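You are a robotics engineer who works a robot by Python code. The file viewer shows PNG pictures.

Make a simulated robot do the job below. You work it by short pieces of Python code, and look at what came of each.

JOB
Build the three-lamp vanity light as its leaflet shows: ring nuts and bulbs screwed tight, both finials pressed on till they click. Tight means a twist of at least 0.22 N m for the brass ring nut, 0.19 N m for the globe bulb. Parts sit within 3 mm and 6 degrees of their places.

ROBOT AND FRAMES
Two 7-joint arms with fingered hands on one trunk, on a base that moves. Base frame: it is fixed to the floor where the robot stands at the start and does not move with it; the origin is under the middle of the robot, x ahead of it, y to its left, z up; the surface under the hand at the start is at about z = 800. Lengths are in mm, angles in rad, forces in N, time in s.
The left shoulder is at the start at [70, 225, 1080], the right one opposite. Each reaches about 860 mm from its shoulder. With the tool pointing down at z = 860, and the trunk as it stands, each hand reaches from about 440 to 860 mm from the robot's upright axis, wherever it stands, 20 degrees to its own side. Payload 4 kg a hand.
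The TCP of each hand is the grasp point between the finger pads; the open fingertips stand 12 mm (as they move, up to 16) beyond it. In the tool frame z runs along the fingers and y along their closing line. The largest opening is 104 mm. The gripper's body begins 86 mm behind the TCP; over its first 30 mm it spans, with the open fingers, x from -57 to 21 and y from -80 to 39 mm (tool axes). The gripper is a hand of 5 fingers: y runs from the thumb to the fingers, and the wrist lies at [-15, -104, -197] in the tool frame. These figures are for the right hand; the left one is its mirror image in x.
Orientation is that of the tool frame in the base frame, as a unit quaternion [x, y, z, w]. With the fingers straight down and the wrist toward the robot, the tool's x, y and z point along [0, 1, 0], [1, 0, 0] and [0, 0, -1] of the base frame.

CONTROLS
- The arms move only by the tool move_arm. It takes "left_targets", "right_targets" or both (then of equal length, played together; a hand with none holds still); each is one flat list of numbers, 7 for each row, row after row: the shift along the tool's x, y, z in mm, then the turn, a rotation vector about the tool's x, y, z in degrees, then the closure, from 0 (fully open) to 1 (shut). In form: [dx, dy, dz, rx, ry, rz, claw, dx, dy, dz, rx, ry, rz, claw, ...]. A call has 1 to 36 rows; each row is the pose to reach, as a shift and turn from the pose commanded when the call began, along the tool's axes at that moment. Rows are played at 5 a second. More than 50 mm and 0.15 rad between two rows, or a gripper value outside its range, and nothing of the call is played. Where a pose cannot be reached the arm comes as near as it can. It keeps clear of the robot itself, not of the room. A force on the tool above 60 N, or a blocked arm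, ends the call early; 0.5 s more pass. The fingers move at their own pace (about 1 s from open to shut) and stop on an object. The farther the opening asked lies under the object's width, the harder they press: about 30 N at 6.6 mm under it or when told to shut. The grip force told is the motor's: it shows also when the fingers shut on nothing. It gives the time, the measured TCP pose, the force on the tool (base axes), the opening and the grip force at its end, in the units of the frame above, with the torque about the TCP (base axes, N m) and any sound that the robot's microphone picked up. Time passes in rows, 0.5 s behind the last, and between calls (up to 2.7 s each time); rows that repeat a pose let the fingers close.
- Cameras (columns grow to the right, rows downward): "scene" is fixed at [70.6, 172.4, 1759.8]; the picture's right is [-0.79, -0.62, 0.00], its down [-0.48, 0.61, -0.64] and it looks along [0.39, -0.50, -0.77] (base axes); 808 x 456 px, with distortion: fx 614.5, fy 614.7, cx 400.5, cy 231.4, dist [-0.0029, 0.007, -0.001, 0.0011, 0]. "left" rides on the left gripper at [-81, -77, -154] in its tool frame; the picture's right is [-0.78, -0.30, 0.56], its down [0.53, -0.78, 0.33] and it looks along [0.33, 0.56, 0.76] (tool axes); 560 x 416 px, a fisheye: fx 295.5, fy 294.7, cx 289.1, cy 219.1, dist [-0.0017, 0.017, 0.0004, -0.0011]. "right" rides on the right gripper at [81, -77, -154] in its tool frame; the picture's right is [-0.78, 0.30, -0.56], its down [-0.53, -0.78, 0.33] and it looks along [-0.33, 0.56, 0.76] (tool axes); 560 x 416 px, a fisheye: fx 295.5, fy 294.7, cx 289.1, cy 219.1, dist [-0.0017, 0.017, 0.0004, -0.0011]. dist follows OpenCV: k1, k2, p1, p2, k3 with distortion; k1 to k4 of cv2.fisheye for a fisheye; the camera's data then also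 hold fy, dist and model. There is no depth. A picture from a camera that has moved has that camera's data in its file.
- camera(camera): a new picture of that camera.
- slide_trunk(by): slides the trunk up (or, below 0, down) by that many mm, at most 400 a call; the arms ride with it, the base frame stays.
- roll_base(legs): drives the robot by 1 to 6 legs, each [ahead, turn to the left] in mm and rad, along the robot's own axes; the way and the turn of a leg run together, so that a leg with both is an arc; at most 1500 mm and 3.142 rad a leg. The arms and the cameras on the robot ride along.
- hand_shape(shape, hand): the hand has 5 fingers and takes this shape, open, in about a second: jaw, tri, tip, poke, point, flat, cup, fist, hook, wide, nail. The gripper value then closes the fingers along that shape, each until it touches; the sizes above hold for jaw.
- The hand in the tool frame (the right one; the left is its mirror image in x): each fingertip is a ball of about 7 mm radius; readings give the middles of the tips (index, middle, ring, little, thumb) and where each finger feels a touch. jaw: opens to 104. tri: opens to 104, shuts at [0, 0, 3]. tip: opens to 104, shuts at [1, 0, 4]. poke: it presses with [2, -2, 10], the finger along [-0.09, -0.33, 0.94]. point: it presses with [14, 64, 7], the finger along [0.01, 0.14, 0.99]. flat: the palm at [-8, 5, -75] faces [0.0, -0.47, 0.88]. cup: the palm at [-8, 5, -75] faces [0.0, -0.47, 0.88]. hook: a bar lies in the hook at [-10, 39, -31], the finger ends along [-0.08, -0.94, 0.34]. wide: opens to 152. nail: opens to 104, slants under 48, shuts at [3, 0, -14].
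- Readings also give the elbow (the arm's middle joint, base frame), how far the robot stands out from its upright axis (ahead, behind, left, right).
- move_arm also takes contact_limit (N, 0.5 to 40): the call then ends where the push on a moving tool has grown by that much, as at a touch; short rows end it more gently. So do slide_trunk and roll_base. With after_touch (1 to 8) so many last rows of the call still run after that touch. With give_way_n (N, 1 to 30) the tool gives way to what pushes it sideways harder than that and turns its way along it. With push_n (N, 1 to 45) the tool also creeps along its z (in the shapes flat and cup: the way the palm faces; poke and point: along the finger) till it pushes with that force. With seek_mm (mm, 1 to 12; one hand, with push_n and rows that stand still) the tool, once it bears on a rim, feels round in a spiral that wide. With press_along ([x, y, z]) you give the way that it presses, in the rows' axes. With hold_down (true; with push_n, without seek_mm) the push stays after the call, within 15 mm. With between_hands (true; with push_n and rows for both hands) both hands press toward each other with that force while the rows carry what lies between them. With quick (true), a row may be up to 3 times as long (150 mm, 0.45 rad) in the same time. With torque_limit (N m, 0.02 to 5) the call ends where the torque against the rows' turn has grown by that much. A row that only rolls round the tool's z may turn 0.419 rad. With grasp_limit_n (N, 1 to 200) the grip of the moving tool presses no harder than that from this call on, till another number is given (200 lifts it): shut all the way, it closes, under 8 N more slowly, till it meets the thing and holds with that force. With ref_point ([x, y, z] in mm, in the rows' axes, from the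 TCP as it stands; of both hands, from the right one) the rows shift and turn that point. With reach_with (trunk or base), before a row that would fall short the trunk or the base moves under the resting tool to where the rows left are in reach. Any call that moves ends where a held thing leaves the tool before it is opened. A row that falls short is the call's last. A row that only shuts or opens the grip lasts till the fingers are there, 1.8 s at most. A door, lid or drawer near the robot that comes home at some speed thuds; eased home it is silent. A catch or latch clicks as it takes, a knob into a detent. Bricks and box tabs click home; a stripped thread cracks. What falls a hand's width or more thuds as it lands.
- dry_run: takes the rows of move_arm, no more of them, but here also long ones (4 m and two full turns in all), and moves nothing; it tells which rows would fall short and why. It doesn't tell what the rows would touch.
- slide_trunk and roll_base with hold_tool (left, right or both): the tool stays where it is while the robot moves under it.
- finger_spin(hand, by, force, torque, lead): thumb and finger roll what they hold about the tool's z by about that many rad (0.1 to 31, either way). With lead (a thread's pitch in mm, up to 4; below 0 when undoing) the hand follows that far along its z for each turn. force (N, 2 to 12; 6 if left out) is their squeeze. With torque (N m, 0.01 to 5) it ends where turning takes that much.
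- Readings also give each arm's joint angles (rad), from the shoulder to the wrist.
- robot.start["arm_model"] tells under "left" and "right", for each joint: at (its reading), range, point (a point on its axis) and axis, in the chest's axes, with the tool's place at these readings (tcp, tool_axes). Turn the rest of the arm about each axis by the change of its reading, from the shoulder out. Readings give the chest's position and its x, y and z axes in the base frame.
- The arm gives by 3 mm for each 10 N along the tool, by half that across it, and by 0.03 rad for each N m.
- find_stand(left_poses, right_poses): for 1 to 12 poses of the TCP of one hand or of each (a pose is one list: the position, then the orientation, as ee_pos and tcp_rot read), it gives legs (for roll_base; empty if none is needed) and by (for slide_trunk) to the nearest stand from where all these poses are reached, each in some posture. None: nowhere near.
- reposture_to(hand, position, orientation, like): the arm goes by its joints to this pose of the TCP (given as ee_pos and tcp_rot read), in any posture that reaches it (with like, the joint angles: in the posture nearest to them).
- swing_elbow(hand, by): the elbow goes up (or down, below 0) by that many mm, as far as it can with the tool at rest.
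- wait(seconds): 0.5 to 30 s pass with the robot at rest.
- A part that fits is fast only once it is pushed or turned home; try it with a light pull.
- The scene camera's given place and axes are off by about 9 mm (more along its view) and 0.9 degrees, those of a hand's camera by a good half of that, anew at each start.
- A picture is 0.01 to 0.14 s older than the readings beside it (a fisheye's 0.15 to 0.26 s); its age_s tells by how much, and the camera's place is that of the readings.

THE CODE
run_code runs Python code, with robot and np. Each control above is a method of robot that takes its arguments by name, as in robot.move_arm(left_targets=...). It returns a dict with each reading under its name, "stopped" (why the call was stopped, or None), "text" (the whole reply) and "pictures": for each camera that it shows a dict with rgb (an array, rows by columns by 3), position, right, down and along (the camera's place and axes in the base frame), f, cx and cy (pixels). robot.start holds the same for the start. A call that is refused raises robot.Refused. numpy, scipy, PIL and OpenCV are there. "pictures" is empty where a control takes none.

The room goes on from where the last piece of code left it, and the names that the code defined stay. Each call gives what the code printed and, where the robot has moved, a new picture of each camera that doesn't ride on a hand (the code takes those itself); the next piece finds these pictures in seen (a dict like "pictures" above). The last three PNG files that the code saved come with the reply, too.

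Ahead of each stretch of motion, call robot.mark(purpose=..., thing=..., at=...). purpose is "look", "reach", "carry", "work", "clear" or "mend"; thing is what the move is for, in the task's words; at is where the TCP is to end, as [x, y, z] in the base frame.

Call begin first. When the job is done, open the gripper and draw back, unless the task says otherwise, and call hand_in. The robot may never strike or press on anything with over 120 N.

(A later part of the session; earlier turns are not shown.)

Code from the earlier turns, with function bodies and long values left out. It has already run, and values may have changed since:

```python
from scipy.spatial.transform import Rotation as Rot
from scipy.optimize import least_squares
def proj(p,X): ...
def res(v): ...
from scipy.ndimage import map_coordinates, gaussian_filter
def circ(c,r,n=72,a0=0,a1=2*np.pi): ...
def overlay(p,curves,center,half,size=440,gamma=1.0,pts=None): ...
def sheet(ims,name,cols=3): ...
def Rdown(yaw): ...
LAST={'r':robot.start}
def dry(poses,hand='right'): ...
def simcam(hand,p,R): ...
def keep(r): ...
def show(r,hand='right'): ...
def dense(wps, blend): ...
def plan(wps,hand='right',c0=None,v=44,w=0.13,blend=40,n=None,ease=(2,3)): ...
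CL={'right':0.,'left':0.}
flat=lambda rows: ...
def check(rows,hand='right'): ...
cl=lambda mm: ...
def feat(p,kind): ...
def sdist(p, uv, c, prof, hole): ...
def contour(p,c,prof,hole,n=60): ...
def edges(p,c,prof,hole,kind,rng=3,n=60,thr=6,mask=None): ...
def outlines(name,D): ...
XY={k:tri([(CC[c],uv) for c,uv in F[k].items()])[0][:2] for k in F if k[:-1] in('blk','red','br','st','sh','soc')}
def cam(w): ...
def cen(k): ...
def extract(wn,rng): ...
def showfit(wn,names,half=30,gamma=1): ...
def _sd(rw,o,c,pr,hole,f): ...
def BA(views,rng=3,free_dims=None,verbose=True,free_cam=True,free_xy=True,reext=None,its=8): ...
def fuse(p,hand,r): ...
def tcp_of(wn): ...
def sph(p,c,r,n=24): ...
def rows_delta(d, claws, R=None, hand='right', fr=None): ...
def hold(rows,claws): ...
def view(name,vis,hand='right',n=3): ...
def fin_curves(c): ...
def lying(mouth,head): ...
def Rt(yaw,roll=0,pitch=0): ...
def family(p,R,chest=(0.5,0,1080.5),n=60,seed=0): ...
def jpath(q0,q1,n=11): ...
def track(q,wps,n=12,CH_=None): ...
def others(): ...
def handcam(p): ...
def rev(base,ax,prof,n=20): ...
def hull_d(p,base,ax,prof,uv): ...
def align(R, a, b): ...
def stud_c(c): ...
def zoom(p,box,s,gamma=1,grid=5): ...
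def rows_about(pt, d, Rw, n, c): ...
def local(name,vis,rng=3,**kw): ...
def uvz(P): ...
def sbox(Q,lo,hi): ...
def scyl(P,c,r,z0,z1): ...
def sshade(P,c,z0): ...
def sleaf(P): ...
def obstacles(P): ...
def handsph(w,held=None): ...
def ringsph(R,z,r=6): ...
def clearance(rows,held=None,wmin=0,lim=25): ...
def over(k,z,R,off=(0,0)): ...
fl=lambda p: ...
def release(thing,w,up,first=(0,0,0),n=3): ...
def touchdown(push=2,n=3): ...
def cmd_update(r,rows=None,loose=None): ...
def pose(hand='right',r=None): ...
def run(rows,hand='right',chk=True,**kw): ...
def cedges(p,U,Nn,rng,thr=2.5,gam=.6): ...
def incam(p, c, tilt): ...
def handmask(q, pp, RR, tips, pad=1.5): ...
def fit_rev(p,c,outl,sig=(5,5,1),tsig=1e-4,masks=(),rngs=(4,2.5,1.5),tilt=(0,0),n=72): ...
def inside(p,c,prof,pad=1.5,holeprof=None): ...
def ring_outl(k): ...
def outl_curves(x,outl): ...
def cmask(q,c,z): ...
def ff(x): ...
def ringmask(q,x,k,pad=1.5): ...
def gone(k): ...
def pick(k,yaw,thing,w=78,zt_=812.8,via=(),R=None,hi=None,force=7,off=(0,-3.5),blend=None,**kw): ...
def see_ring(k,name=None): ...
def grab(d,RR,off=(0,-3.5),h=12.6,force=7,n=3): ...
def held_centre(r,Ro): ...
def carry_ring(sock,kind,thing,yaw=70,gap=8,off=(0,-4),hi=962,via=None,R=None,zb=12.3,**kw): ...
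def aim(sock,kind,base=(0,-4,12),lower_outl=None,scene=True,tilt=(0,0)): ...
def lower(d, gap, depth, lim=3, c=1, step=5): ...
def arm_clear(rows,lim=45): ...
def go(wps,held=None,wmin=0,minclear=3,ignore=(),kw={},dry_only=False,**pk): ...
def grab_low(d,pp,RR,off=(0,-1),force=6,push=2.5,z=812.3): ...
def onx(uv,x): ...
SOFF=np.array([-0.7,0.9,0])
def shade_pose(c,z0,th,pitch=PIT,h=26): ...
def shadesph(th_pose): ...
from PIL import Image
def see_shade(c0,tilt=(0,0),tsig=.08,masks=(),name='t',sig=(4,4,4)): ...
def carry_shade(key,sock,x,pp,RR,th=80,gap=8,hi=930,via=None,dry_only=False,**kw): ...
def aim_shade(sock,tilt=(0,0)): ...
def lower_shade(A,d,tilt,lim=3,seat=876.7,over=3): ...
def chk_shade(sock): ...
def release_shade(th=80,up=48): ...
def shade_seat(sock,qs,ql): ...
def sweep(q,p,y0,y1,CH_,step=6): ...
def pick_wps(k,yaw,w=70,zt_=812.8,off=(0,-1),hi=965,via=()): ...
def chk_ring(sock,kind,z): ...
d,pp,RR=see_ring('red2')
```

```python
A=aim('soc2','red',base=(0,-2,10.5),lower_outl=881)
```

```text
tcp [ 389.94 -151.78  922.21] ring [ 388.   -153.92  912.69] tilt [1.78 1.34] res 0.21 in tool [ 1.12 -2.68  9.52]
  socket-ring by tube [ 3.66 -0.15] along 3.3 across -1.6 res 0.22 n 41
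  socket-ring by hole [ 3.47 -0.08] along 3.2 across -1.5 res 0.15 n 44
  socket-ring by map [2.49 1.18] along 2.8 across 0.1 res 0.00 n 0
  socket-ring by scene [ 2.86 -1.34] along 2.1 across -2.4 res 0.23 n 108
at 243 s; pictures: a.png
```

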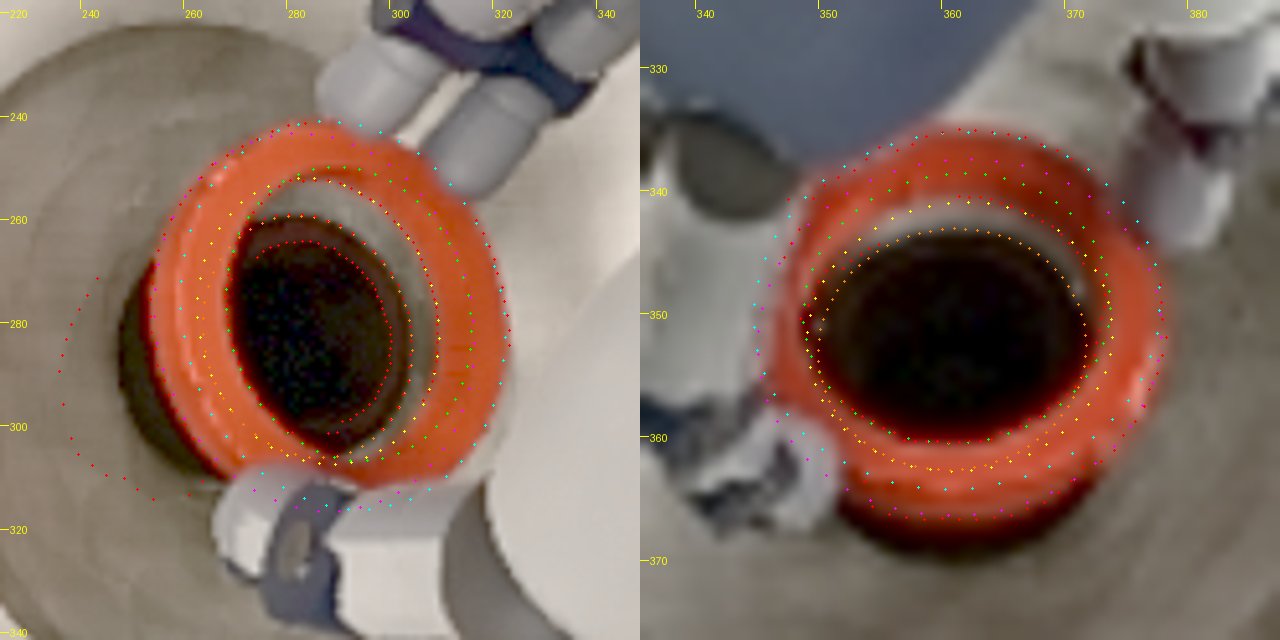

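```python
robot.mark(purpose='carry',thing='red ring',at=fl(np.r_[XY['soc2'],892.5]))
r=lower((3.2,-0.3),8.2,30,lim=3)
```

```text
t 243.7 stopped: stopped in row 3 (right hand): the held thing left the tool; the commanded pose is now the measured one | pos [ 394.1 -150.6  919.8] yaw 70.3 z [ 0. -0. -1.] | F [0.9, 0.3, -0.2] T [-0.02, 0.0, 0.01] | open 25.0 grip 0.1
    right_fingertips: [[9.4, 17.0, 4.1], [-9.1, 19.5, 4.2], [-24.7, -7.9, -56.4], [-36.5, -8.6, -62.1], [-0.3, -20.7, 2.8]]
    right joints allow a turn about the tool's z of: [0.873, -3.316]
    stopped in row 3 (right hand): the held thing left the tool; the commanded pose is now the measured one
at 244 s; pictures: scene
```

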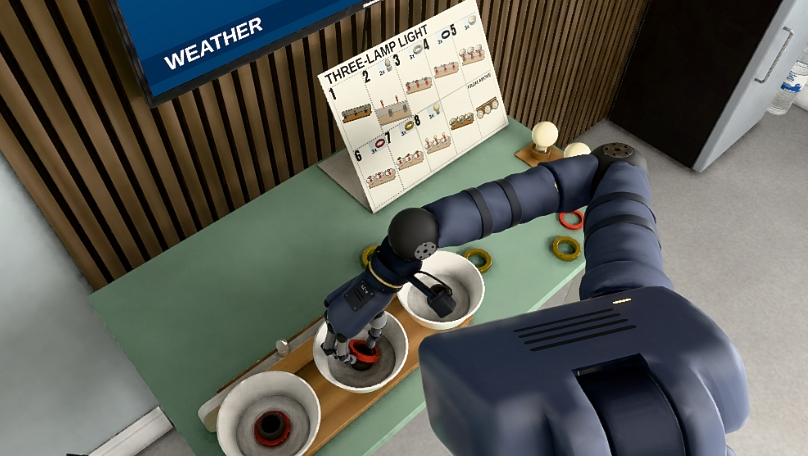

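```python
view('m1',[]); q=cam('m1'); pp,RR=tcp_of('m1'); qs,ql=others()
s0=np.r_[XY['soc2'],904.4]
cv=[circ(s0+SOFF,17),circ(s0+SOFF,13.3)]
sheet([overlay(q,cv,s0,65,700,gamma=.6),overlay(qs,[circ(s0,17)],s0,32,700,gamma=.6),overlay(ql,[circ(s0,17)],s0,40,700,gamma=.6)],'a.png',3)
r=LAST['r']; print(r['text'])
```

```text
clock: 243.7
left_ee_pos: [490.2, 246.1, 965.6]
left_tcp_rot: [0.913, 0.246, 0.085, 0.313]
left_force: [0.7, 1.4, 0.2]
left_wrist_torque: [0.02, -0.01, 0.02]
left_opening: 103.6
left_grip_force: 0.1
left_shape: jaw
left_fingertips: [[-6.3, 57.8, 2.8], [11.5, 58.9, 5.0], [28.4, 60.5, 0.5], [42.5, 56.8, -18.6], [-0.3, -59.0, 1.3]]
left_joint angles: [0.257, 1.292, -0.456, 1.887, 2.494, -0.63, -1.354]
left_elbow: [113.9, 539.7, 1091.4]
right_ee_pos: [394.1, -150.6, 919.8]
right_tcp_rot: [0.171, 0.985, 0.0, 0.001]
right_force: [0.9, 0.3, -0.2]
right_wrist_torque: [-0.02, 0.0, 0.01]
right_opening: 25.0
right_grip_force: 0.1
right_shape: tri
right_fingertips: [[9.4, 17.0, 4.1], [-9.1, 19.5, 4.2], [-24.7, -7.9, -56.4], [-36.5, -8.6, -62.1], [-0.3, -20.7, 2.8]]
right_joint angles: [1.147, 1.157, -1.333, 2.26, 1.452, -0.918, -0.18]
right_elbow: [206.5, -523.7, 1126.6]
right joints allow a turn about the tool's z of: [0.873, -3.316]
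trunk travel left (down, up): [-678.0, 262.0]
robot x, y, heading: [1.5, -2.6, 0.001]
stands out: [554.0, 270.0, 613.0, 588.0]
chest position: [-0.2, -0.1, 1184.8]
chest axes: [[1.0, -0.0006, -0.0001], [0.0006, 1.0, -0.0001], [0.0001, 0.0001, 1.0]]
stopped in row 3 (right hand): the held thing left the tool; the commanded pose is now the measured one
at 244 s; pictures: none, as the robot has not moved
```

View a.png

```text
The path a.png is not an absolute path, it should start with `/`. Maybe you meant /a.png?
```

```python
ims=[overlay(q,cv,s0,65,640,gamma=.6),overlay(qs,[circ(s0,17)],s0,32,640,gamma=.6),overlay(ql,[circ(s0,17)],s0,40,640,gamma=.6)]
sheet(ims,'m.png',3)
```

```text
at 244 s; pictures: m.png
```

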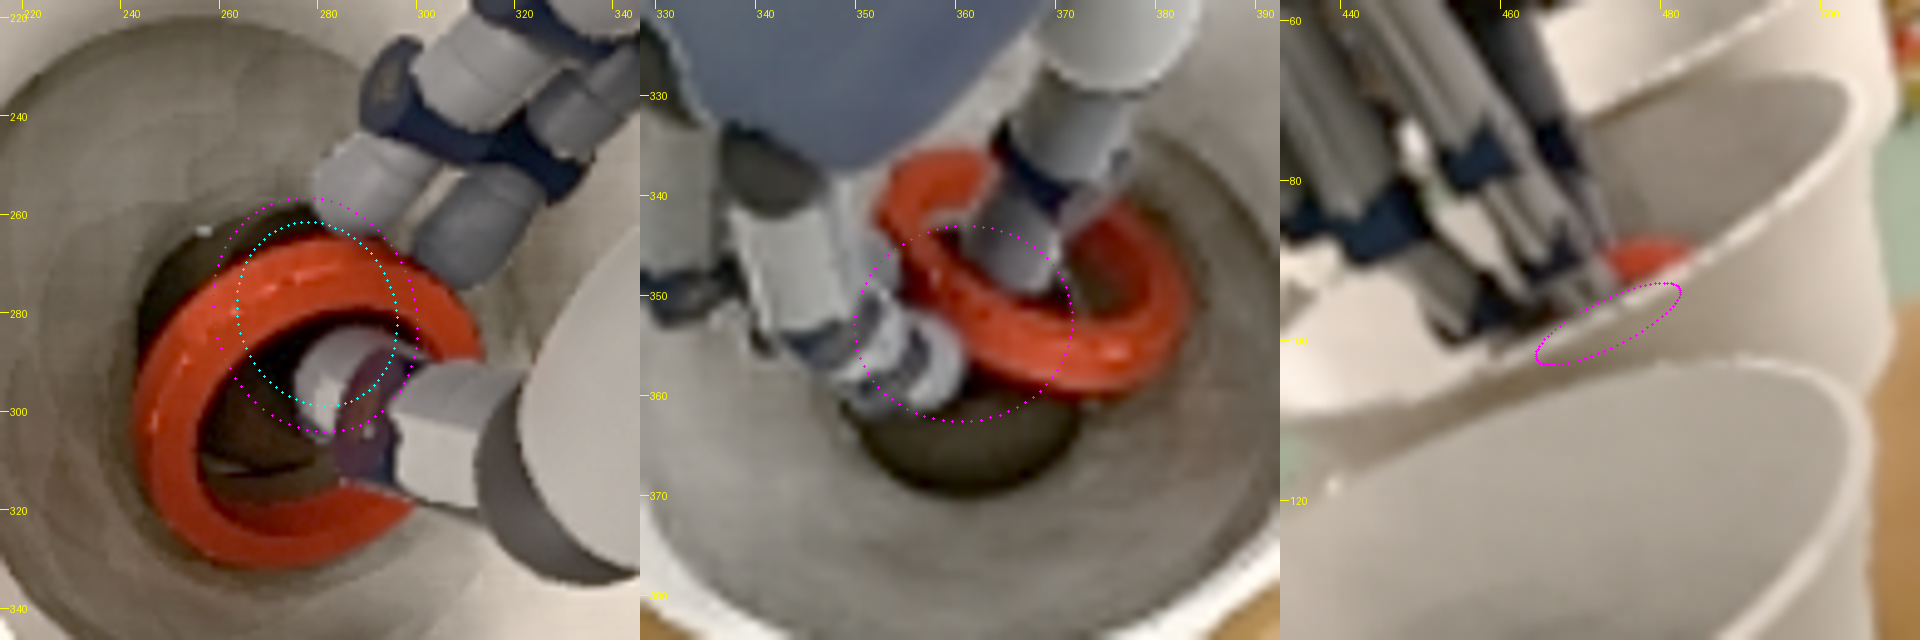

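```python
def red_mask(p):
    f=p['rgb'].astype(float); return (f[...,0]-np.maximum(f[...,1],f[...,2]))/(f.sum(2)+40)
def torus_pts(x,Ro=25.4,Ri=19.2,h=8,n=160):
    Rr=Rot.from_rotvec([x[3],x[4],0]).as_matrix()
    prof=[(Ro,-h/2+.8),(Ro,h/2-.8),(Ro-.8,h/2),(Ri+.8,h/2),(Ri,h/2-.8),(Ri,-h/2+.8),(Ri+.8,-h/2),(Ro-.8,-h/2)]
    return np.array([circ([0,0,z],r_,n)@Rr.T+x[:3] for r_,z in prof])
import cv2
def render(p,x,box,s=4):
    T=torus_pts(x,n=60); U=np.array([proj(p,t) for t in T]); U=((U+.5-np.array(box[:2]))*s-.5)
    im=np.zeros(((box[3]-box[1])*s,(box[2]-box[0])*s),np.uint8)
    for j in range(60):
        hull=cv2.convexHull(np.round(np.vstack([U[:,j],U[:,(j+1)%60]])*16).astype(np.int32)); cv2.fillConvexPoly(im,hull,255,cv2.LINE_AA,4)
    return cv2.resize(im.astype(np.float32)/255,(box[2]-box[0],box[3]-box[1]),interpolation=cv2.INTER_AREA)
tips=LAST['r']['right_fingertips']
def prep(p,box,pp_):
    m=np.clip((red_mask(p)[box[1]:box[3],box[0]:box[2]]-.06)/.14,0,1)
    yy,xx=np.mgrid[box[1]:box[3],box[0]:box[2]]; hm=handmask(p,pp_,RR,tips,pad=3)(np.c_[xx.ravel(),yy.ravel()].astype(float)).reshape(m.shape)
    return m,(~hm)|(m>.6)
B1=(230,250,330,345); B2=(342,326,392,370)
m1,w1=prep(q,B1,pp); m2,w2=prep(qs,B2,pp-SOFF)
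def cost(x):
    xs=x.copy(); xs[:3]-=SOFF
    return np.r_[(gaussian_filter(render(q,x,B1)-m1,.8)*w1).ravel(),2*(gaussian_filter(render(qs,xs,B2)-m2,.6)*w2).ravel()]
x0=np.array([388,-166,905,.5,-.1]); best=None
def numjac(x):
    st=np.array([.3,.3,.3,.015,.015]); return np.stack([(cost(x+np.eye(5)[i]*st[i])-cost(x-np.eye(5)[i]*st[i]))/(2*st[i]) for i in range(5)],1)
o=least_squares(cost,x0,numjac,x_scale=[1,1,1,.04,.04],loss='soft_l1',f_scale=.3,max_nfev=40); xr=o.x
print(xr[:3],np.degrees(xr[3:]),o.cost,'rel socket',xr[:3]-s0-SOFF)
T=torus_pts(xr,n=40); Ts=T-SOFF
sheet([overlay(q,[T[1],T[4],T[0],T[5]],s0,65,700,gamma=.6),overlay(qs,[Ts[1],Ts[4],Ts[0],Ts[5]],s0,32,700,gamma=.6)],'m2.png',2)
Tf=torus_pts(xr,n=180).reshape(-1,3); rad=np.hypot(*(Tf[:,:2]-(s0+SOFF)[:2]).T)
dz=np.maximum(np.maximum(rad-18.5,13.3-rad),Tf[:,2]-904.4); print('min gap to the socket',dz.min(),Tf[dz.argmin()]-s0-SOFF,'z range',Tf[:,2].min(),Tf[:,2].max())
tw=np.array(tips)@RR.T+pp
for t in tw[[0,1,4]]: print(t-s0-SOFF,np.linalg.norm(Tf-t,axis=1).min()-7)
```

```text
[ 386.92 -167.49  907.87] [38.21  1.43] 237.08367314778812 rel socket [ -3.57 -14.75   3.47]
min gap to the socket 1.1603195710664522 [ 16.23 -10.47   1.16] z range 889.5004579481081 926.2370329994503
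[ 0.23 20.81 11.71] 7.373138289085597
[18.49 16.9  11.65] 8.23638859355666
[ -3.41 -17.94  13.  ] 10.010381570888498
at 244 s; pictures: m2.png
```

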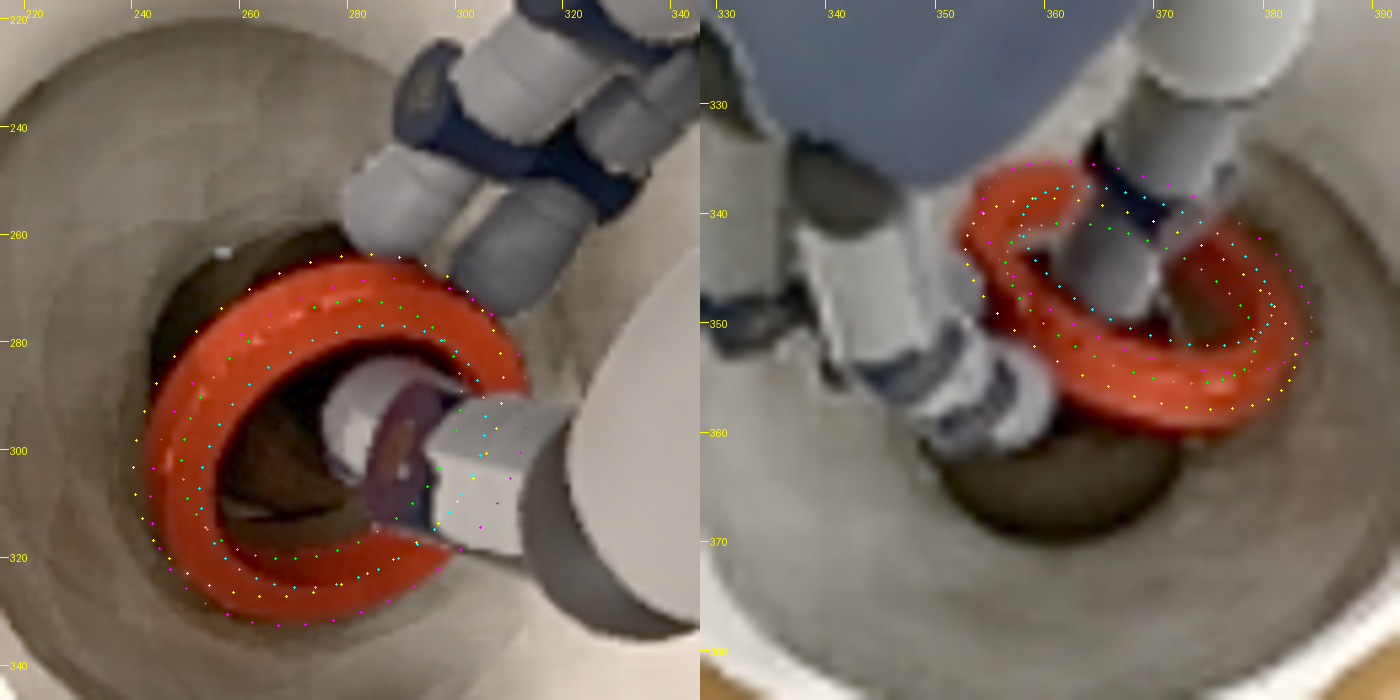

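```python
Rr=Rot.from_rotvec([xr[3],xr[4],0]).as_matrix(); ph=np.radians(87)
pin=xr[:3]+Rr@np.array([np.cos(ph),np.sin(ph),0])*22.3
Rn=Rdown(85); p0,R0_=pose()
tgt=pin-Rn@np.array([0,-2,4.0])+(p0-pp)
print(pin-s0-SOFF,tgt,p0,pp)
robot.mark(purpose='mend',thing='red ring',at=fl(tgt))
CL['right']=cl(25)
rows=plan([(tgt,Rn,cl(25))],n=3,ease=(1,2))
for rw in rows:
    p_=pp+RR@rw[:3]; R_=RR@Rot.from_rotvec(np.radians(rw[3:6])).as_matrix()
    print([round(np.linalg.norm(Tf-t,axis=1).min()-7,1) for t in (np.array(tips)@R_.T+p_)[[0,1,4]]])
r=run(hold(rows,[1,1]),grasp_limit_n=4.5)
```

```text
[-2.23  2.76 17.22] [ 388.53 -147.53  925.37] [ 393.9  -150.64  919.97] [ 393.8  -151.1   920.21]
[np.float64(7.7), np.float64(9.0), np.float64(8.8)]
[np.float64(8.4), np.float64(10.2), np.float64(7.7)]
[np.float64(8.8), np.float64(10.7), np.float64(7.2)]
t 247.0 stopped: None | pos [ 387.7 -148.8  926.4] yaw 84.7 z [ 0.01  0.   -1.  ] | F [0.5, -0.3, -0.3] T [0.0, 0.0, -0.04] | open 0.0 grip 4.2
    right_fingertips: [[7.7, 4.8, 2.4], [-8.1, 3.6, 3.2], [-24.5, -6.9, -59.8], [-37.1, -7.6, -65.4], [-0.3, -3.4, 2.0]]
    right joints allow a turn about the tool's z of: [1.047, -3.142]
at 247 s; pictures: scene
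```

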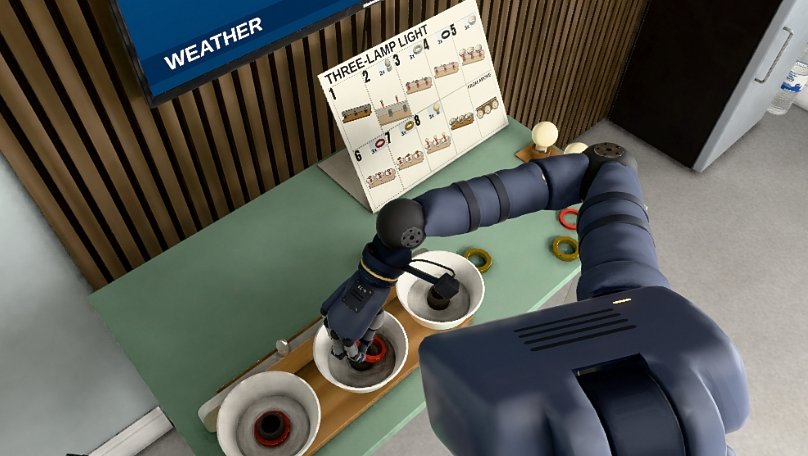

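```python
def fit_red(x0,sock='soc2',name='m2'):
    global q,qs,pp,RR,tips,m1,w1,m2,w2,B1,B2,ql
    view(name,[]); q=cam(name); pp,RR=tcp_of(name); qs,ql=others(); tips=LAST['r']['right_fingertips']
    s0=np.r_[XY[sock],904.4]
    u=proj(q,x0[:3])[0].round().astype(int); B1=(u[0]-58,u[1]-58,u[0]+58,u[1]+58)
    u=proj(qs,x0[:3])[0].round().astype(int); B2=(u[0]-28,u[1]-26,u[0]+28,min(u[1]+26,456))
    m1,w1=prep(q,B1,pp); m2,w2=prep(qs,B2,pp-SOFF); best=None
    for tx in (0,.35,.7):
        x_=np.array(x0,float); x_[3]=tx
        o=least_squares(cost,x_,numjac,x_scale=[1,1,1,.04,.04],loss='soft_l1',f_scale=.3,max_nfev=25)
        if best is None or o.cost<best.cost: best=o
    xr=best.x; print('ring rel socket',xr[:3]-s0-SOFF,'tilt',np.degrees(xr[3:]),'cost',round(best.cost),'in tool',RR.T@(xr[:3]-pp))
    T=torus_pts(xr,n=40); Ts=T-SOFF
    sheet([overlay(q,[T[1],T[4],T[0],T[5]],s0,65,640,gamma=.6),overlay(qs,[Ts[1],Ts[4],Ts[0],Ts[5]],s0,32,640,gamma=.6),overlay(ql,[circ(s0,17)],s0,40,640,gamma=.6)],name+'.png',3)
    return xr
xr2=fit_red(xr+[0,-2,5,0,0])
```

```text
ring rel socket [ -6.21 -18.14   4.05] tilt [28.98 -5.74] cost 306 in tool [  1.63 -23.21  17.9 ]
at 247 s; pictures: m2.png
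```

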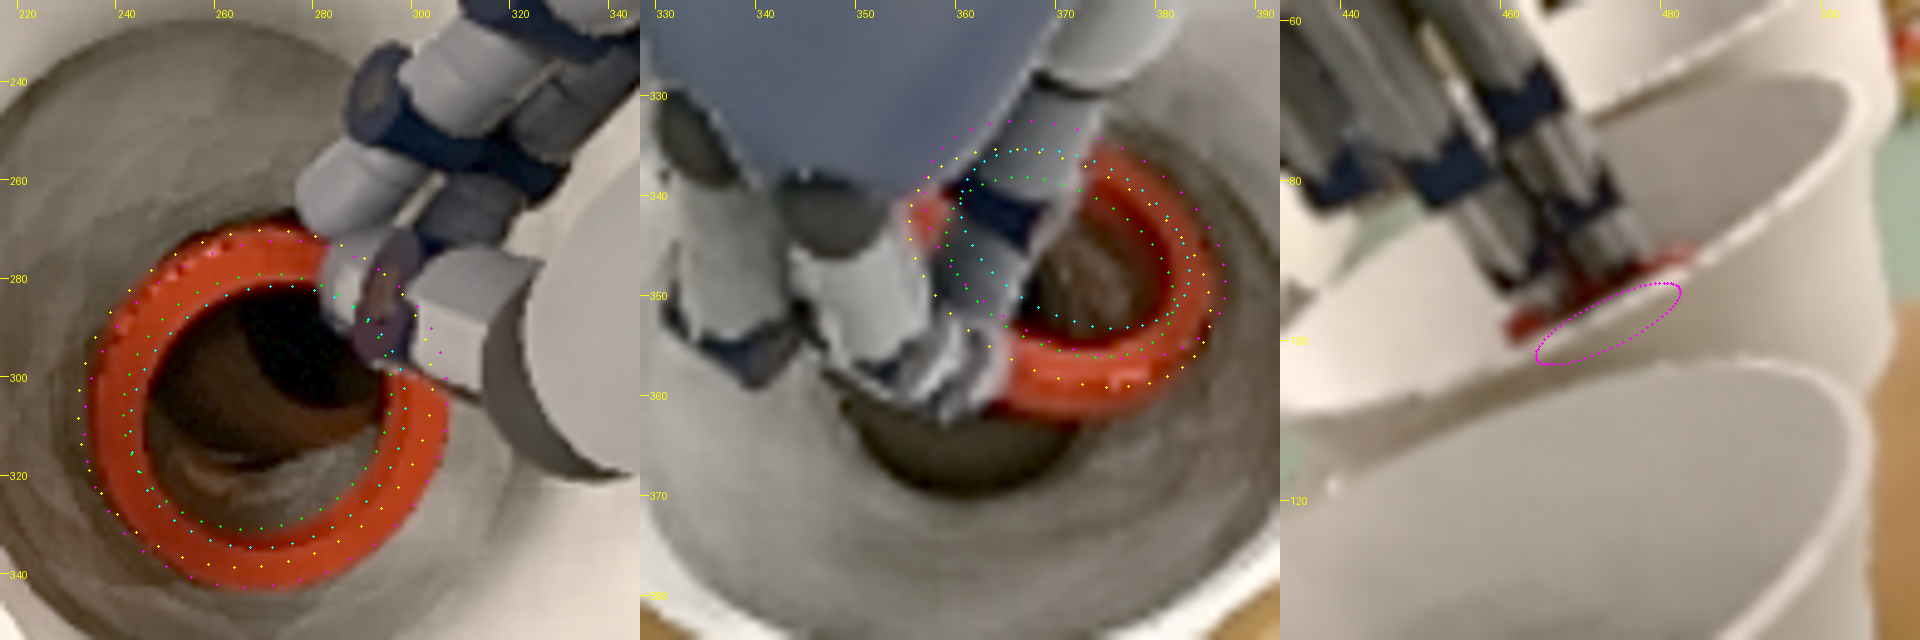

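```python
s0=np.r_[XY['soc2'],904.4]
hm=handmask(q,pp,RR,tips,pad=2.5)
ol=[([(25.4,-3.3),(25.4,3.3)],False),([(19.2,-3.5),(19.2,3.5)],True)]
q_r=dict(q); mk=np.clip(red_mask(q)/.3,0,1); q_r['rgb']=(np.repeat(mk[...,None],3,2)*255).astype(np.uint8); q_r.pop('_fc',None)
for tx in (15,22,29):
    x,E,m_=fit_rev(q,xr2[:3],ol,sig=(4,4,4),tsig=.2,masks=[hm],rngs=(4,3,2,1.5),tilt=(np.radians(tx),-.1),n=120)
    Tf=torus_pts(x,n=180).reshape(-1,3); rad=np.hypot(*(Tf[:,:2]-(s0+SOFF)[:2]).T)
    dz=np.maximum(np.maximum(rad-17,13.3-rad),Tf[:,2]-904.4)
    tw=np.array(tips)@RR.T+pp
    print(x[:3]-s0-SOFF,np.degrees(x[3:]),round(m_,2),'gap',dz.min().round(1),'tips',[round(np.linalg.norm(Tf-t,axis=1).min()-7.5,1) for t in tw[[0,1,4]]])
print(tw[[0,1,4]]-s0-SOFF)
sheet([overlay(q,outl_curves(x,ol)+[circ(s0+SOFF,13.3),circ(s0+SOFF,17)],x[:3],55,900,gamma=.5,pts=E),overlay(qs,[c_-SOFF for c_ in outl_curves(x,ol)],s0,32,900,gamma=.6)],'m3.png',2)
```

```text
[ -4.99 -17.57   3.71] [22.37 -4.35] 0.11 gap 2.9 tips [np.float64(-0.7), np.float64(-1.7), np.float64(-3.8)]
[ -5.   -17.57   3.75] [22.54 -4.4 ] 0.11 gap 2.9 tips [np.float64(-0.7), np.float64(-1.7), np.float64(-3.9)]
[ -5.02 -17.58   3.8 ] [22.6  -4.41] 0.11 gap 2.9 tips [np.float64(-0.7), np.float64(-1.8), np.float64(-4.0)]
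[[-9.74 10.28 19.61]
 [ 5.88  7.62 18.89]
 [-2.54  1.37 20.02]]
at 247 s; pictures: m3.png
```

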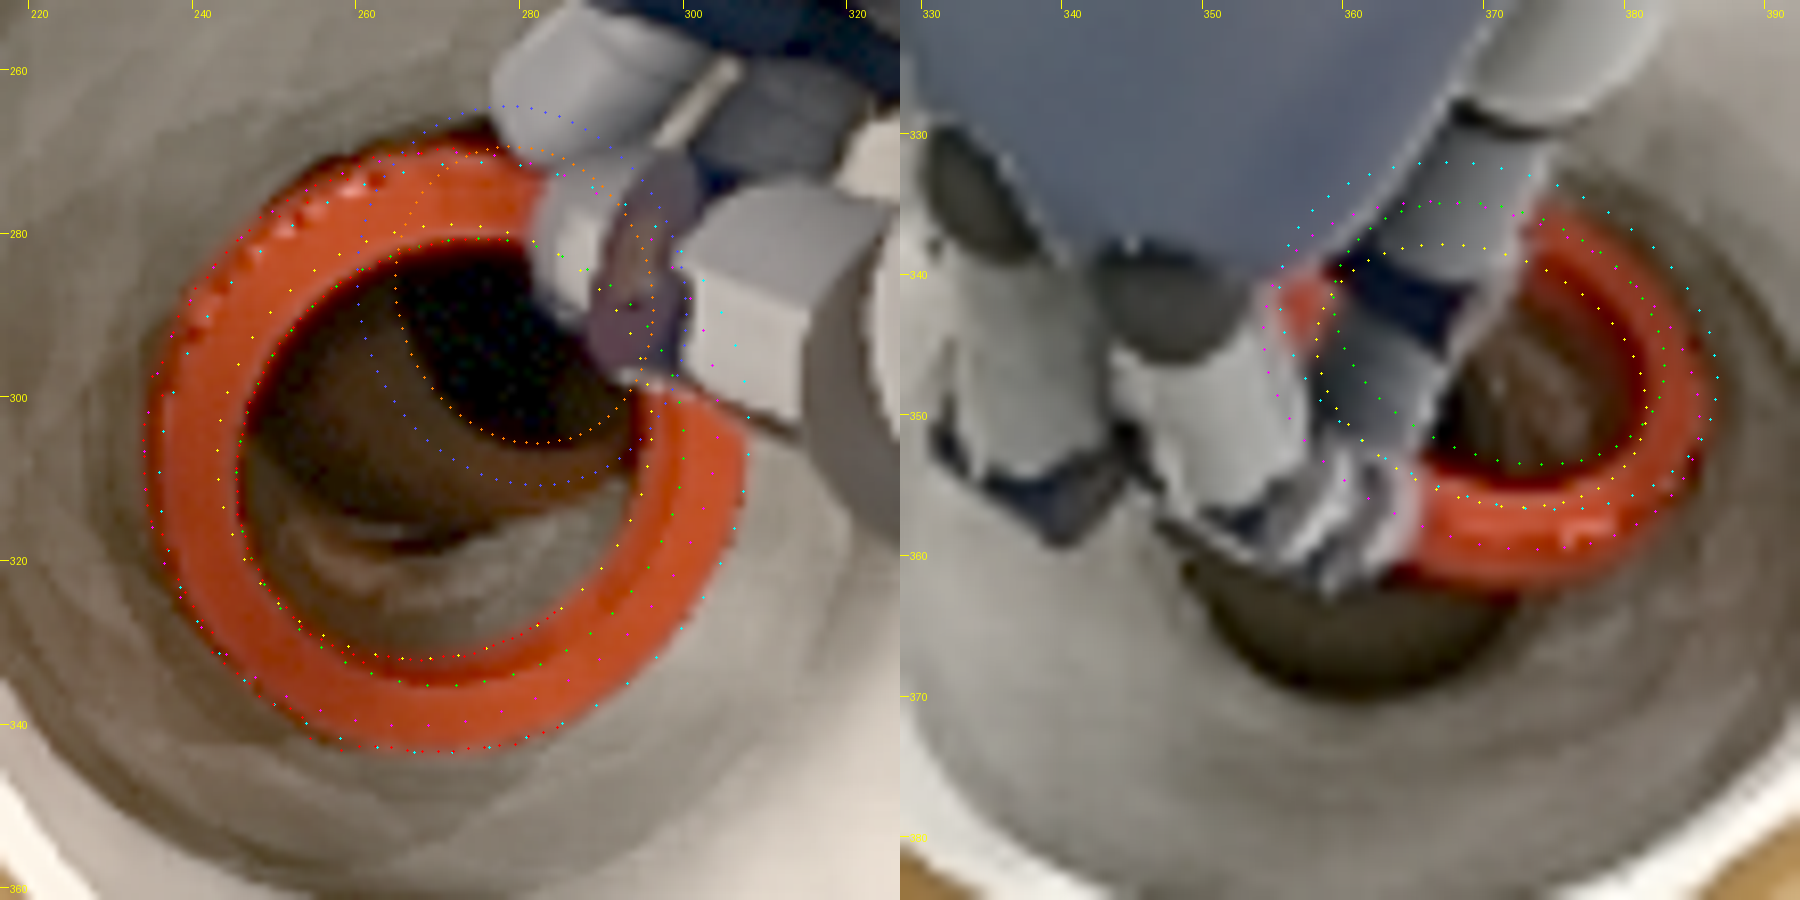

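```python
p0,R0_=pose(); print(p0,pp)
dn=-8.0; dd=np.array([5.4,16.8,0])
P=[(0,0,-2.5),(0,0,-6),(0,0,dn)]+[tuple(dd*f_+[0,0,dn]) for f_ in (.15,.38,.62,.84,1)]
rows=[list(R0_.T@np.array(p_,float))+[0,0,0,cl(4.5)] for p_ in P]
robot.mark(purpose='mend',thing='red ring',at=fl(p0+np.array(P[-1])))
r=run(rows,contact_limit=4)
```

```text
[ 388.12 -148.15  925.88] [ 387.96 -147.96  926.43]
t 249.0 stopped: None | pos [ 393.2 -130.5  917.5] yaw 84.7 z [ 0.  0. -1.] | F [-0.4, -0.2, -0.3] T [0.02, 0.03, -0.01] | open 6.2 grip 0.0
    right_fingertips: [[8.9, 8.1, 3.7], [-9.1, 8.5, 4.0], [-24.2, -6.2, -54.5], [-35.0, -7.9, -62.3], [0.0, -9.6, 3.5]]
    right joints allow a turn about the tool's z of: [2.618, -3.142]
at 249 s; pictures: scene
```

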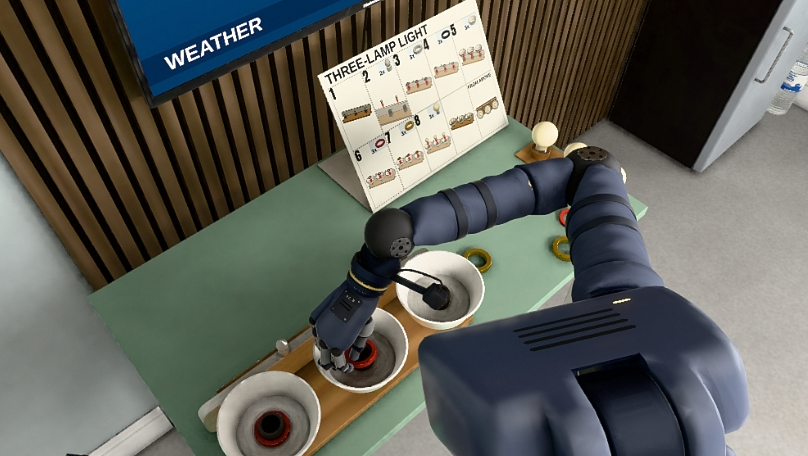

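```python
view('m4',[]); q=cam('m4'); pp,RR=tcp_of('m4'); qs,ql=others()
sheet([overlay(q,[circ(s0+SOFF,17),circ(s0+SOFF,13.3),circ(s0+SOFF+[0,0,-15.5],25.4)],s0,65,640,gamma=.6),overlay(qs,[circ(s0,17),circ(s0+[0,0,-15.5],25.4)],s0,32,640,gamma=.6),overlay(ql,[circ(s0,17)],s0,40,640,gamma=.6)],'m4.png',3)
```

```text
at 249 s; pictures: m4.png
```

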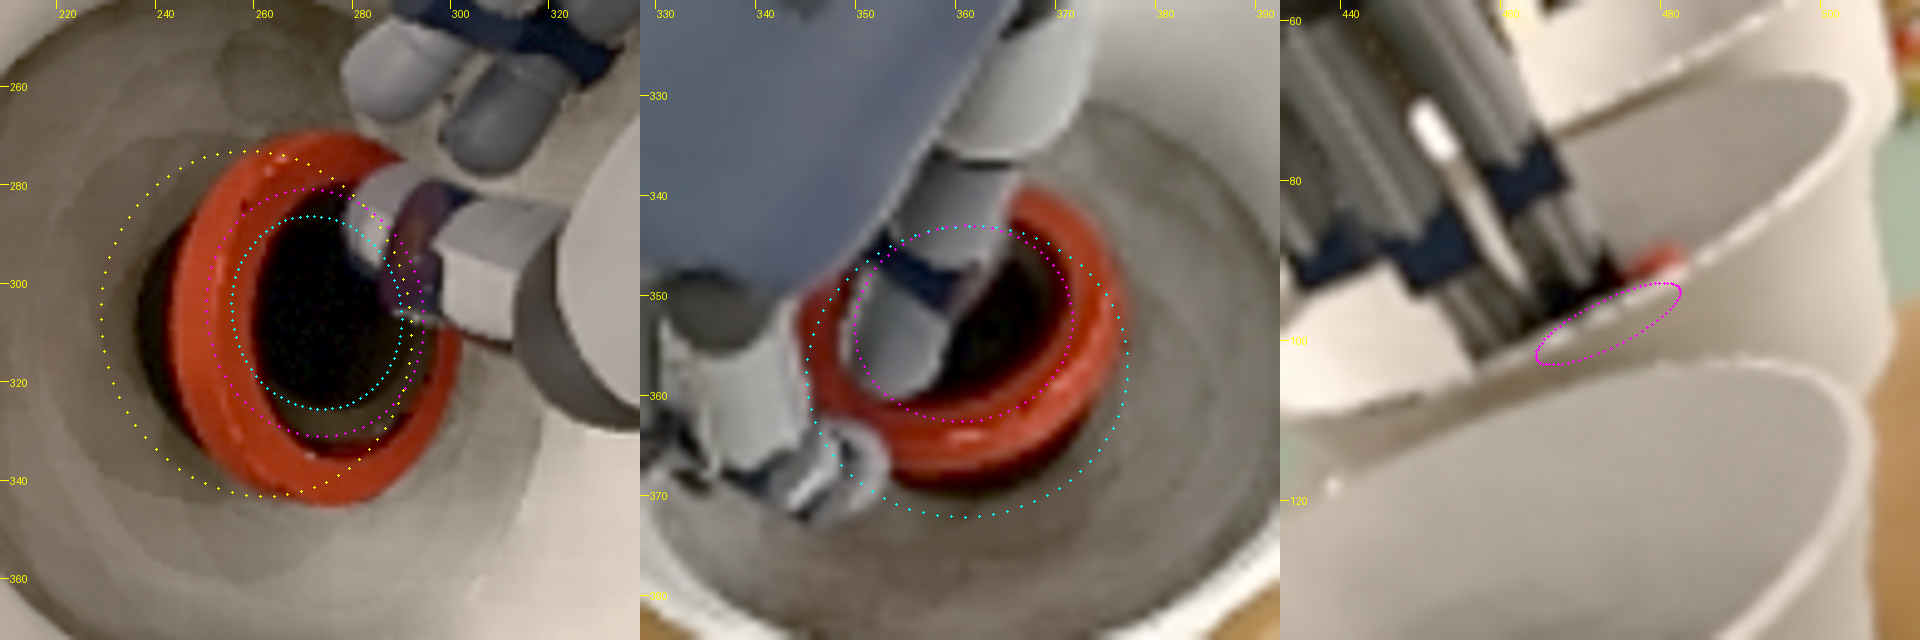

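```python
tips=LAST['r']['right_fingertips']; hm=handmask(q,pp,RR,tips,pad=2.5)
sk=inside(q,np.r_[XY['soc2'],0]+SOFF+[.9,-1,0],[(17,904.4),(18.5,900)],pad=1)
for ty in (15,25):
    x,E,m_=fit_rev(q,s0+SOFF+[2,-1,0],ol,sig=(4,4,4),tsig=.2,masks=[hm],rngs=(6,4,3,2,1.5),tilt=(-.1,np.radians(ty)),n=120)
    print(x[:3]-s0-SOFF,np.degrees(x[3:]),round(m_,2))
xs,Es,ms=fit_rev(qs,x[:3]-SOFF,ol[:1],sig=(4,4,2),tsig=.1,masks=[handmask(qs,pp-SOFF,RR,tips,pad=3)],rngs=(3,2,1.5),tilt=x[3:],n=120); print('scene',xs[:3]-s0,np.degrees(xs[3:]),ms)
tw=np.array(tips)@RR.T+pp; print(tw[[0,1,4]]-s0-SOFF)
sheet([overlay(q,outl_curves(x,ol)+[circ(s0+SOFF,13.3)],x[:3],55,900,gamma=.5,pts=E),overlay(qs,[c_-SOFF for c_ in outl_curves(x,ol)],s0,32,900,gamma=.6,pts=Es)],'m5.png',2)
```

```text
[ 0.84 -0.92  3.03] [ 1.96 18.55] 0.29
[ 0.83 -0.91  2.83] [ 1.73 18.89] 0.27
scene [-1.6   2.26  2.19] [ 1.04 21.44] 0.13104503237433612
[[-4.12 31.23 10.1 ]
 [13.84 29.96  9.88]
 [ 3.09 12.78 10.29]]
at 249 s; pictures: m5.png
```

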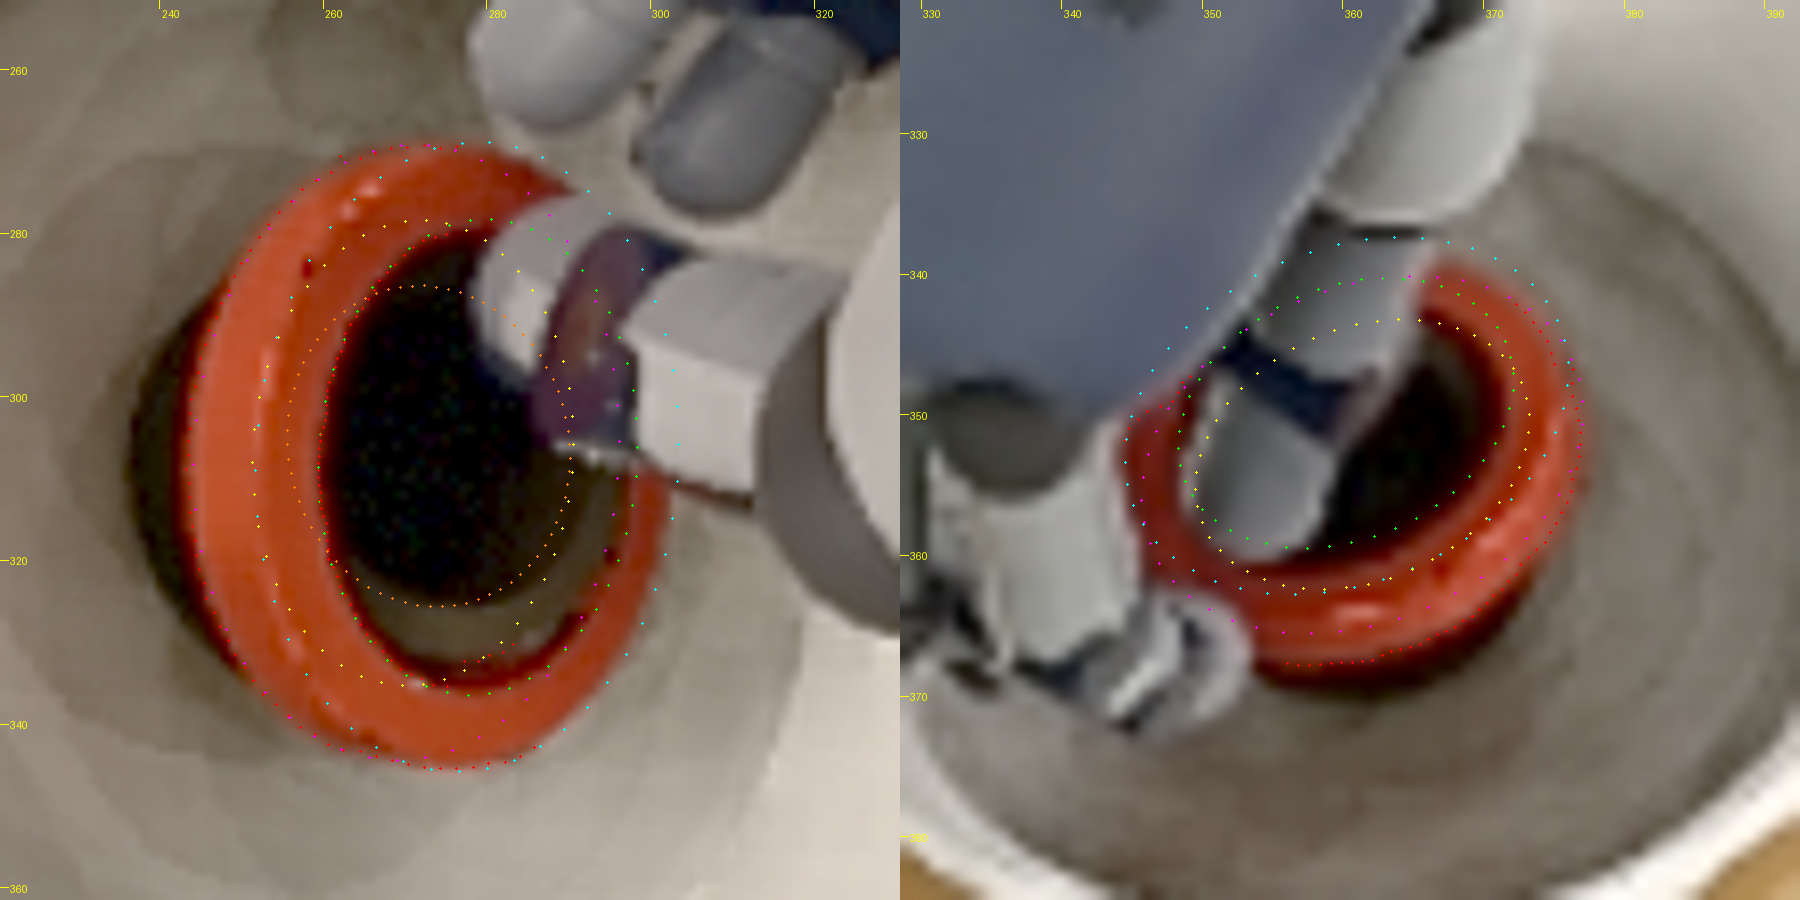

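```python
p0,R0_=pose(); th0=tw[4]-s0-SOFF-[.9,-1,0]
Pth=[(0,12,17),(-9,6.5,22),(-19,0,22),(-21.5,-1,18),(-21.5,-1,14),(-21.5,-1,11),(-21.5,-1,9)]
rows=[list(R0_.T@(np.array(p_,float)-th0))+[0,0,0,cl(4.5)] for p_ in Pth]
print(clearance(np.array(rows)))
robot.mark(purpose='mend',thing='red ring',at=fl(p0+np.array(Pth[-1])-th0))
r=run(rows,contact_limit=3.5)
```

```text
{'soc2': (np.float64(0.7), 7, [-9.0, 9.0, 4.0]), 'sh2': (np.float64(14.4), 1, [9.0, 28.0, -20.0])}
t 251.5 stopped: None | pos [ 369.3 -146.6  916. ] yaw 84.7 z [ 0.01  0.   -1.  ] | F [0.5, 0.3, -0.8] T [0.03, 0.04, -0.01] | open 6.2 grip 0.0
    right_fingertips: [[8.9, 8.1, 3.7], [-9.0, 8.9, 3.0], [-24.2, -6.2, -54.5], [-35.0, -7.9, -62.3], [0.0, -9.6, 3.5]]
    right joints allow a turn about the tool's z of: [0.698, -3.142]
at 251 s; pictures: scene
```

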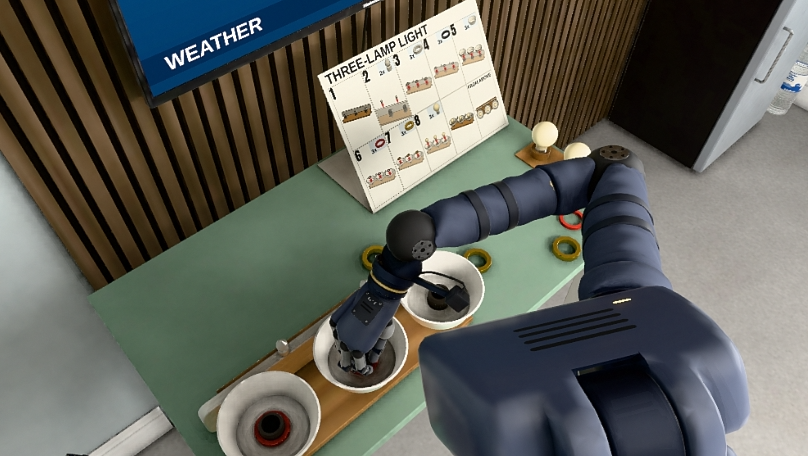

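```python
view('m4',[]); q=cam('m4'); pp,RR=tcp_of('m4'); qs,ql=others()
sheet([overlay(q,[circ(s0+SOFF,17),circ(s0+SOFF,13.3),circ(s0+SOFF+[0,0,-15.5],25.4)],s0,65,640,gamma=.6),overlay(qs,[circ(s0,17),circ(s0+[0,0,-15.5],25.4)],s0,32,640,gamma=.6),overlay(ql,[circ(s0,17)],s0,40,640,gamma=.6)],'m6.png',3)
```

```text
at 251 s; pictures: m6.png
```

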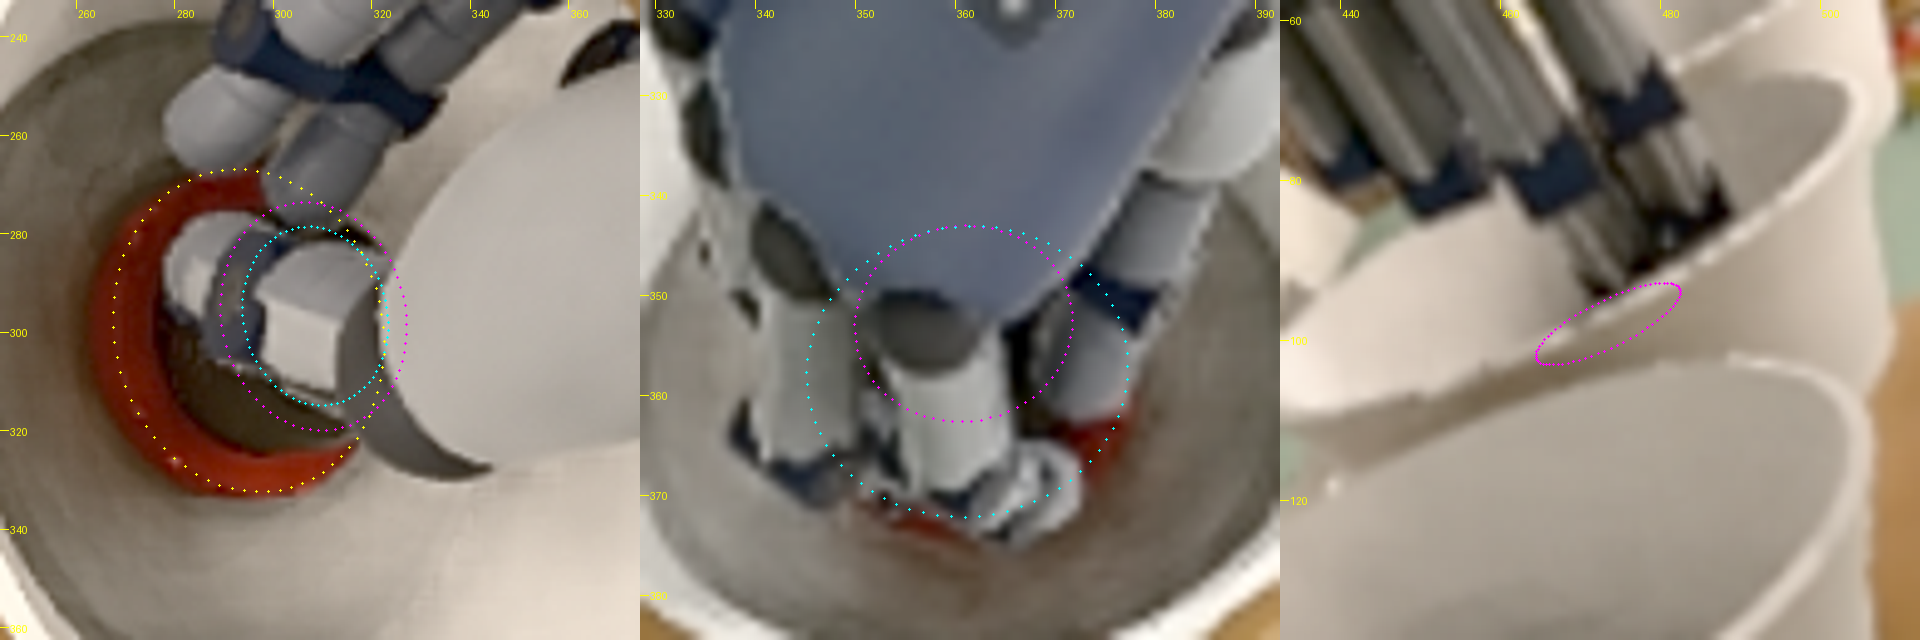

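```python
gone('red2')
p0,R0_=pose(); R3=Rt(50,0,-1.3)
r=pick('red3',50,'red ring',w=70,off=(0,-1),hi=960,R=R3,via=[(np.r_[p0[:2],968],R0_,cl(10))],blend=[28,75,0])
```

```text
19 rows; clearance {'soc2': (6.1, 1, [0.0, -10.0, 3.0]), 'sh2': (19.2, 1, [9.0, 28.0, -20.0])} arm {} elbow to [  91. -554. 1156.] [ 0.41  1.52 -1.18  0.72  2.83 -1.32 -2.1 ]
t 255.9 stopped: None | pos [ 291.6 -698.   815.5] yaw 50.0 z [ 0.01  0.02 -1.  ] | F [0.0, -1.0, 0.4] T [-0.01, 0.02, 0.0] | open 67.5 grip 0.0
    right_fingertips: [[8.5, 41.8, 4.4], [-8.0, 42.1, 2.2], [-24.2, -6.2, -54.5], [-35.0, -7.9, -62.3], [0.3, -43.0, 3.3]]
    right joints allow a turn about the tool's z of: [0.0, -0.349]
   q [0.838, 1.522, -1.653, 0.719, 2.882, -1.323, -2.115] elbow [98.2, -555.1, 1159.4]
at 256 s; pictures: scene
```

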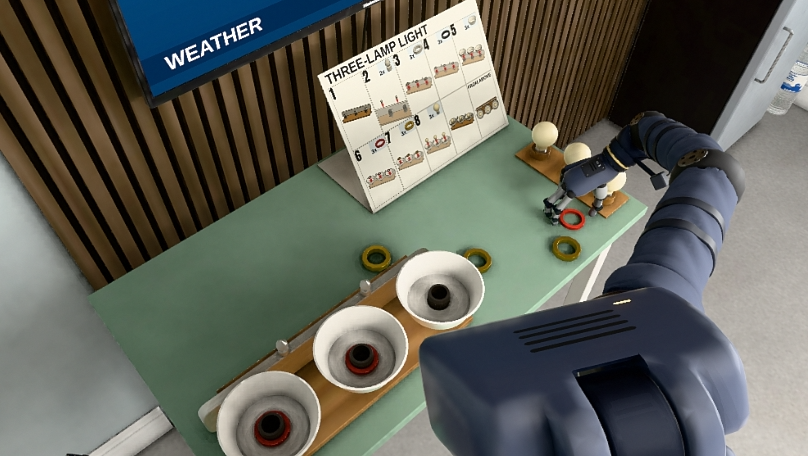

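```python
d,pp,RR=see_ring('red3')
im0=Image.open('a.png').copy()
qs,ql=others(); ims=[im0]
for sock in ('soc1','soc2'):
    ol_=[([(25.4,.7),(25.4,7.3)],False)]
    x_,E_,m_=fit_rev(qs,np.r_[XY[sock],881],ol_,sig=(.3,.3,5),tsig=.03,masks=[inside(qs,np.r_[XY[sock],0],[(18.5,904.4),(18.5,889)],pad=1)],rngs=(2.5,1.5)); print(sock,x_[:3],np.degrees(x_[3:]),m_)
    ims.append(overlay(qs,outl_curves(x_,ol_),x_[:3],30,600,gamma=.7))
sheet(ims,'m7.png',3)
```

```text
ring at [ 290.39 -696.23  801.29] map [ 290.23 -697.25] in tool [ 2.08 -0.13 14.4 ] res 0.23 tcp [ 291.9  -697.68  815.68]
soc1 [419.35  14.52 879.95] [-0.54 -0.71] 0.2949435450641591
soc2 [ 391.17 -153.57  879.06] [-0.64 -0.67] 0.27602169021393186
at 256 s; pictures: a.png, m7.png
```

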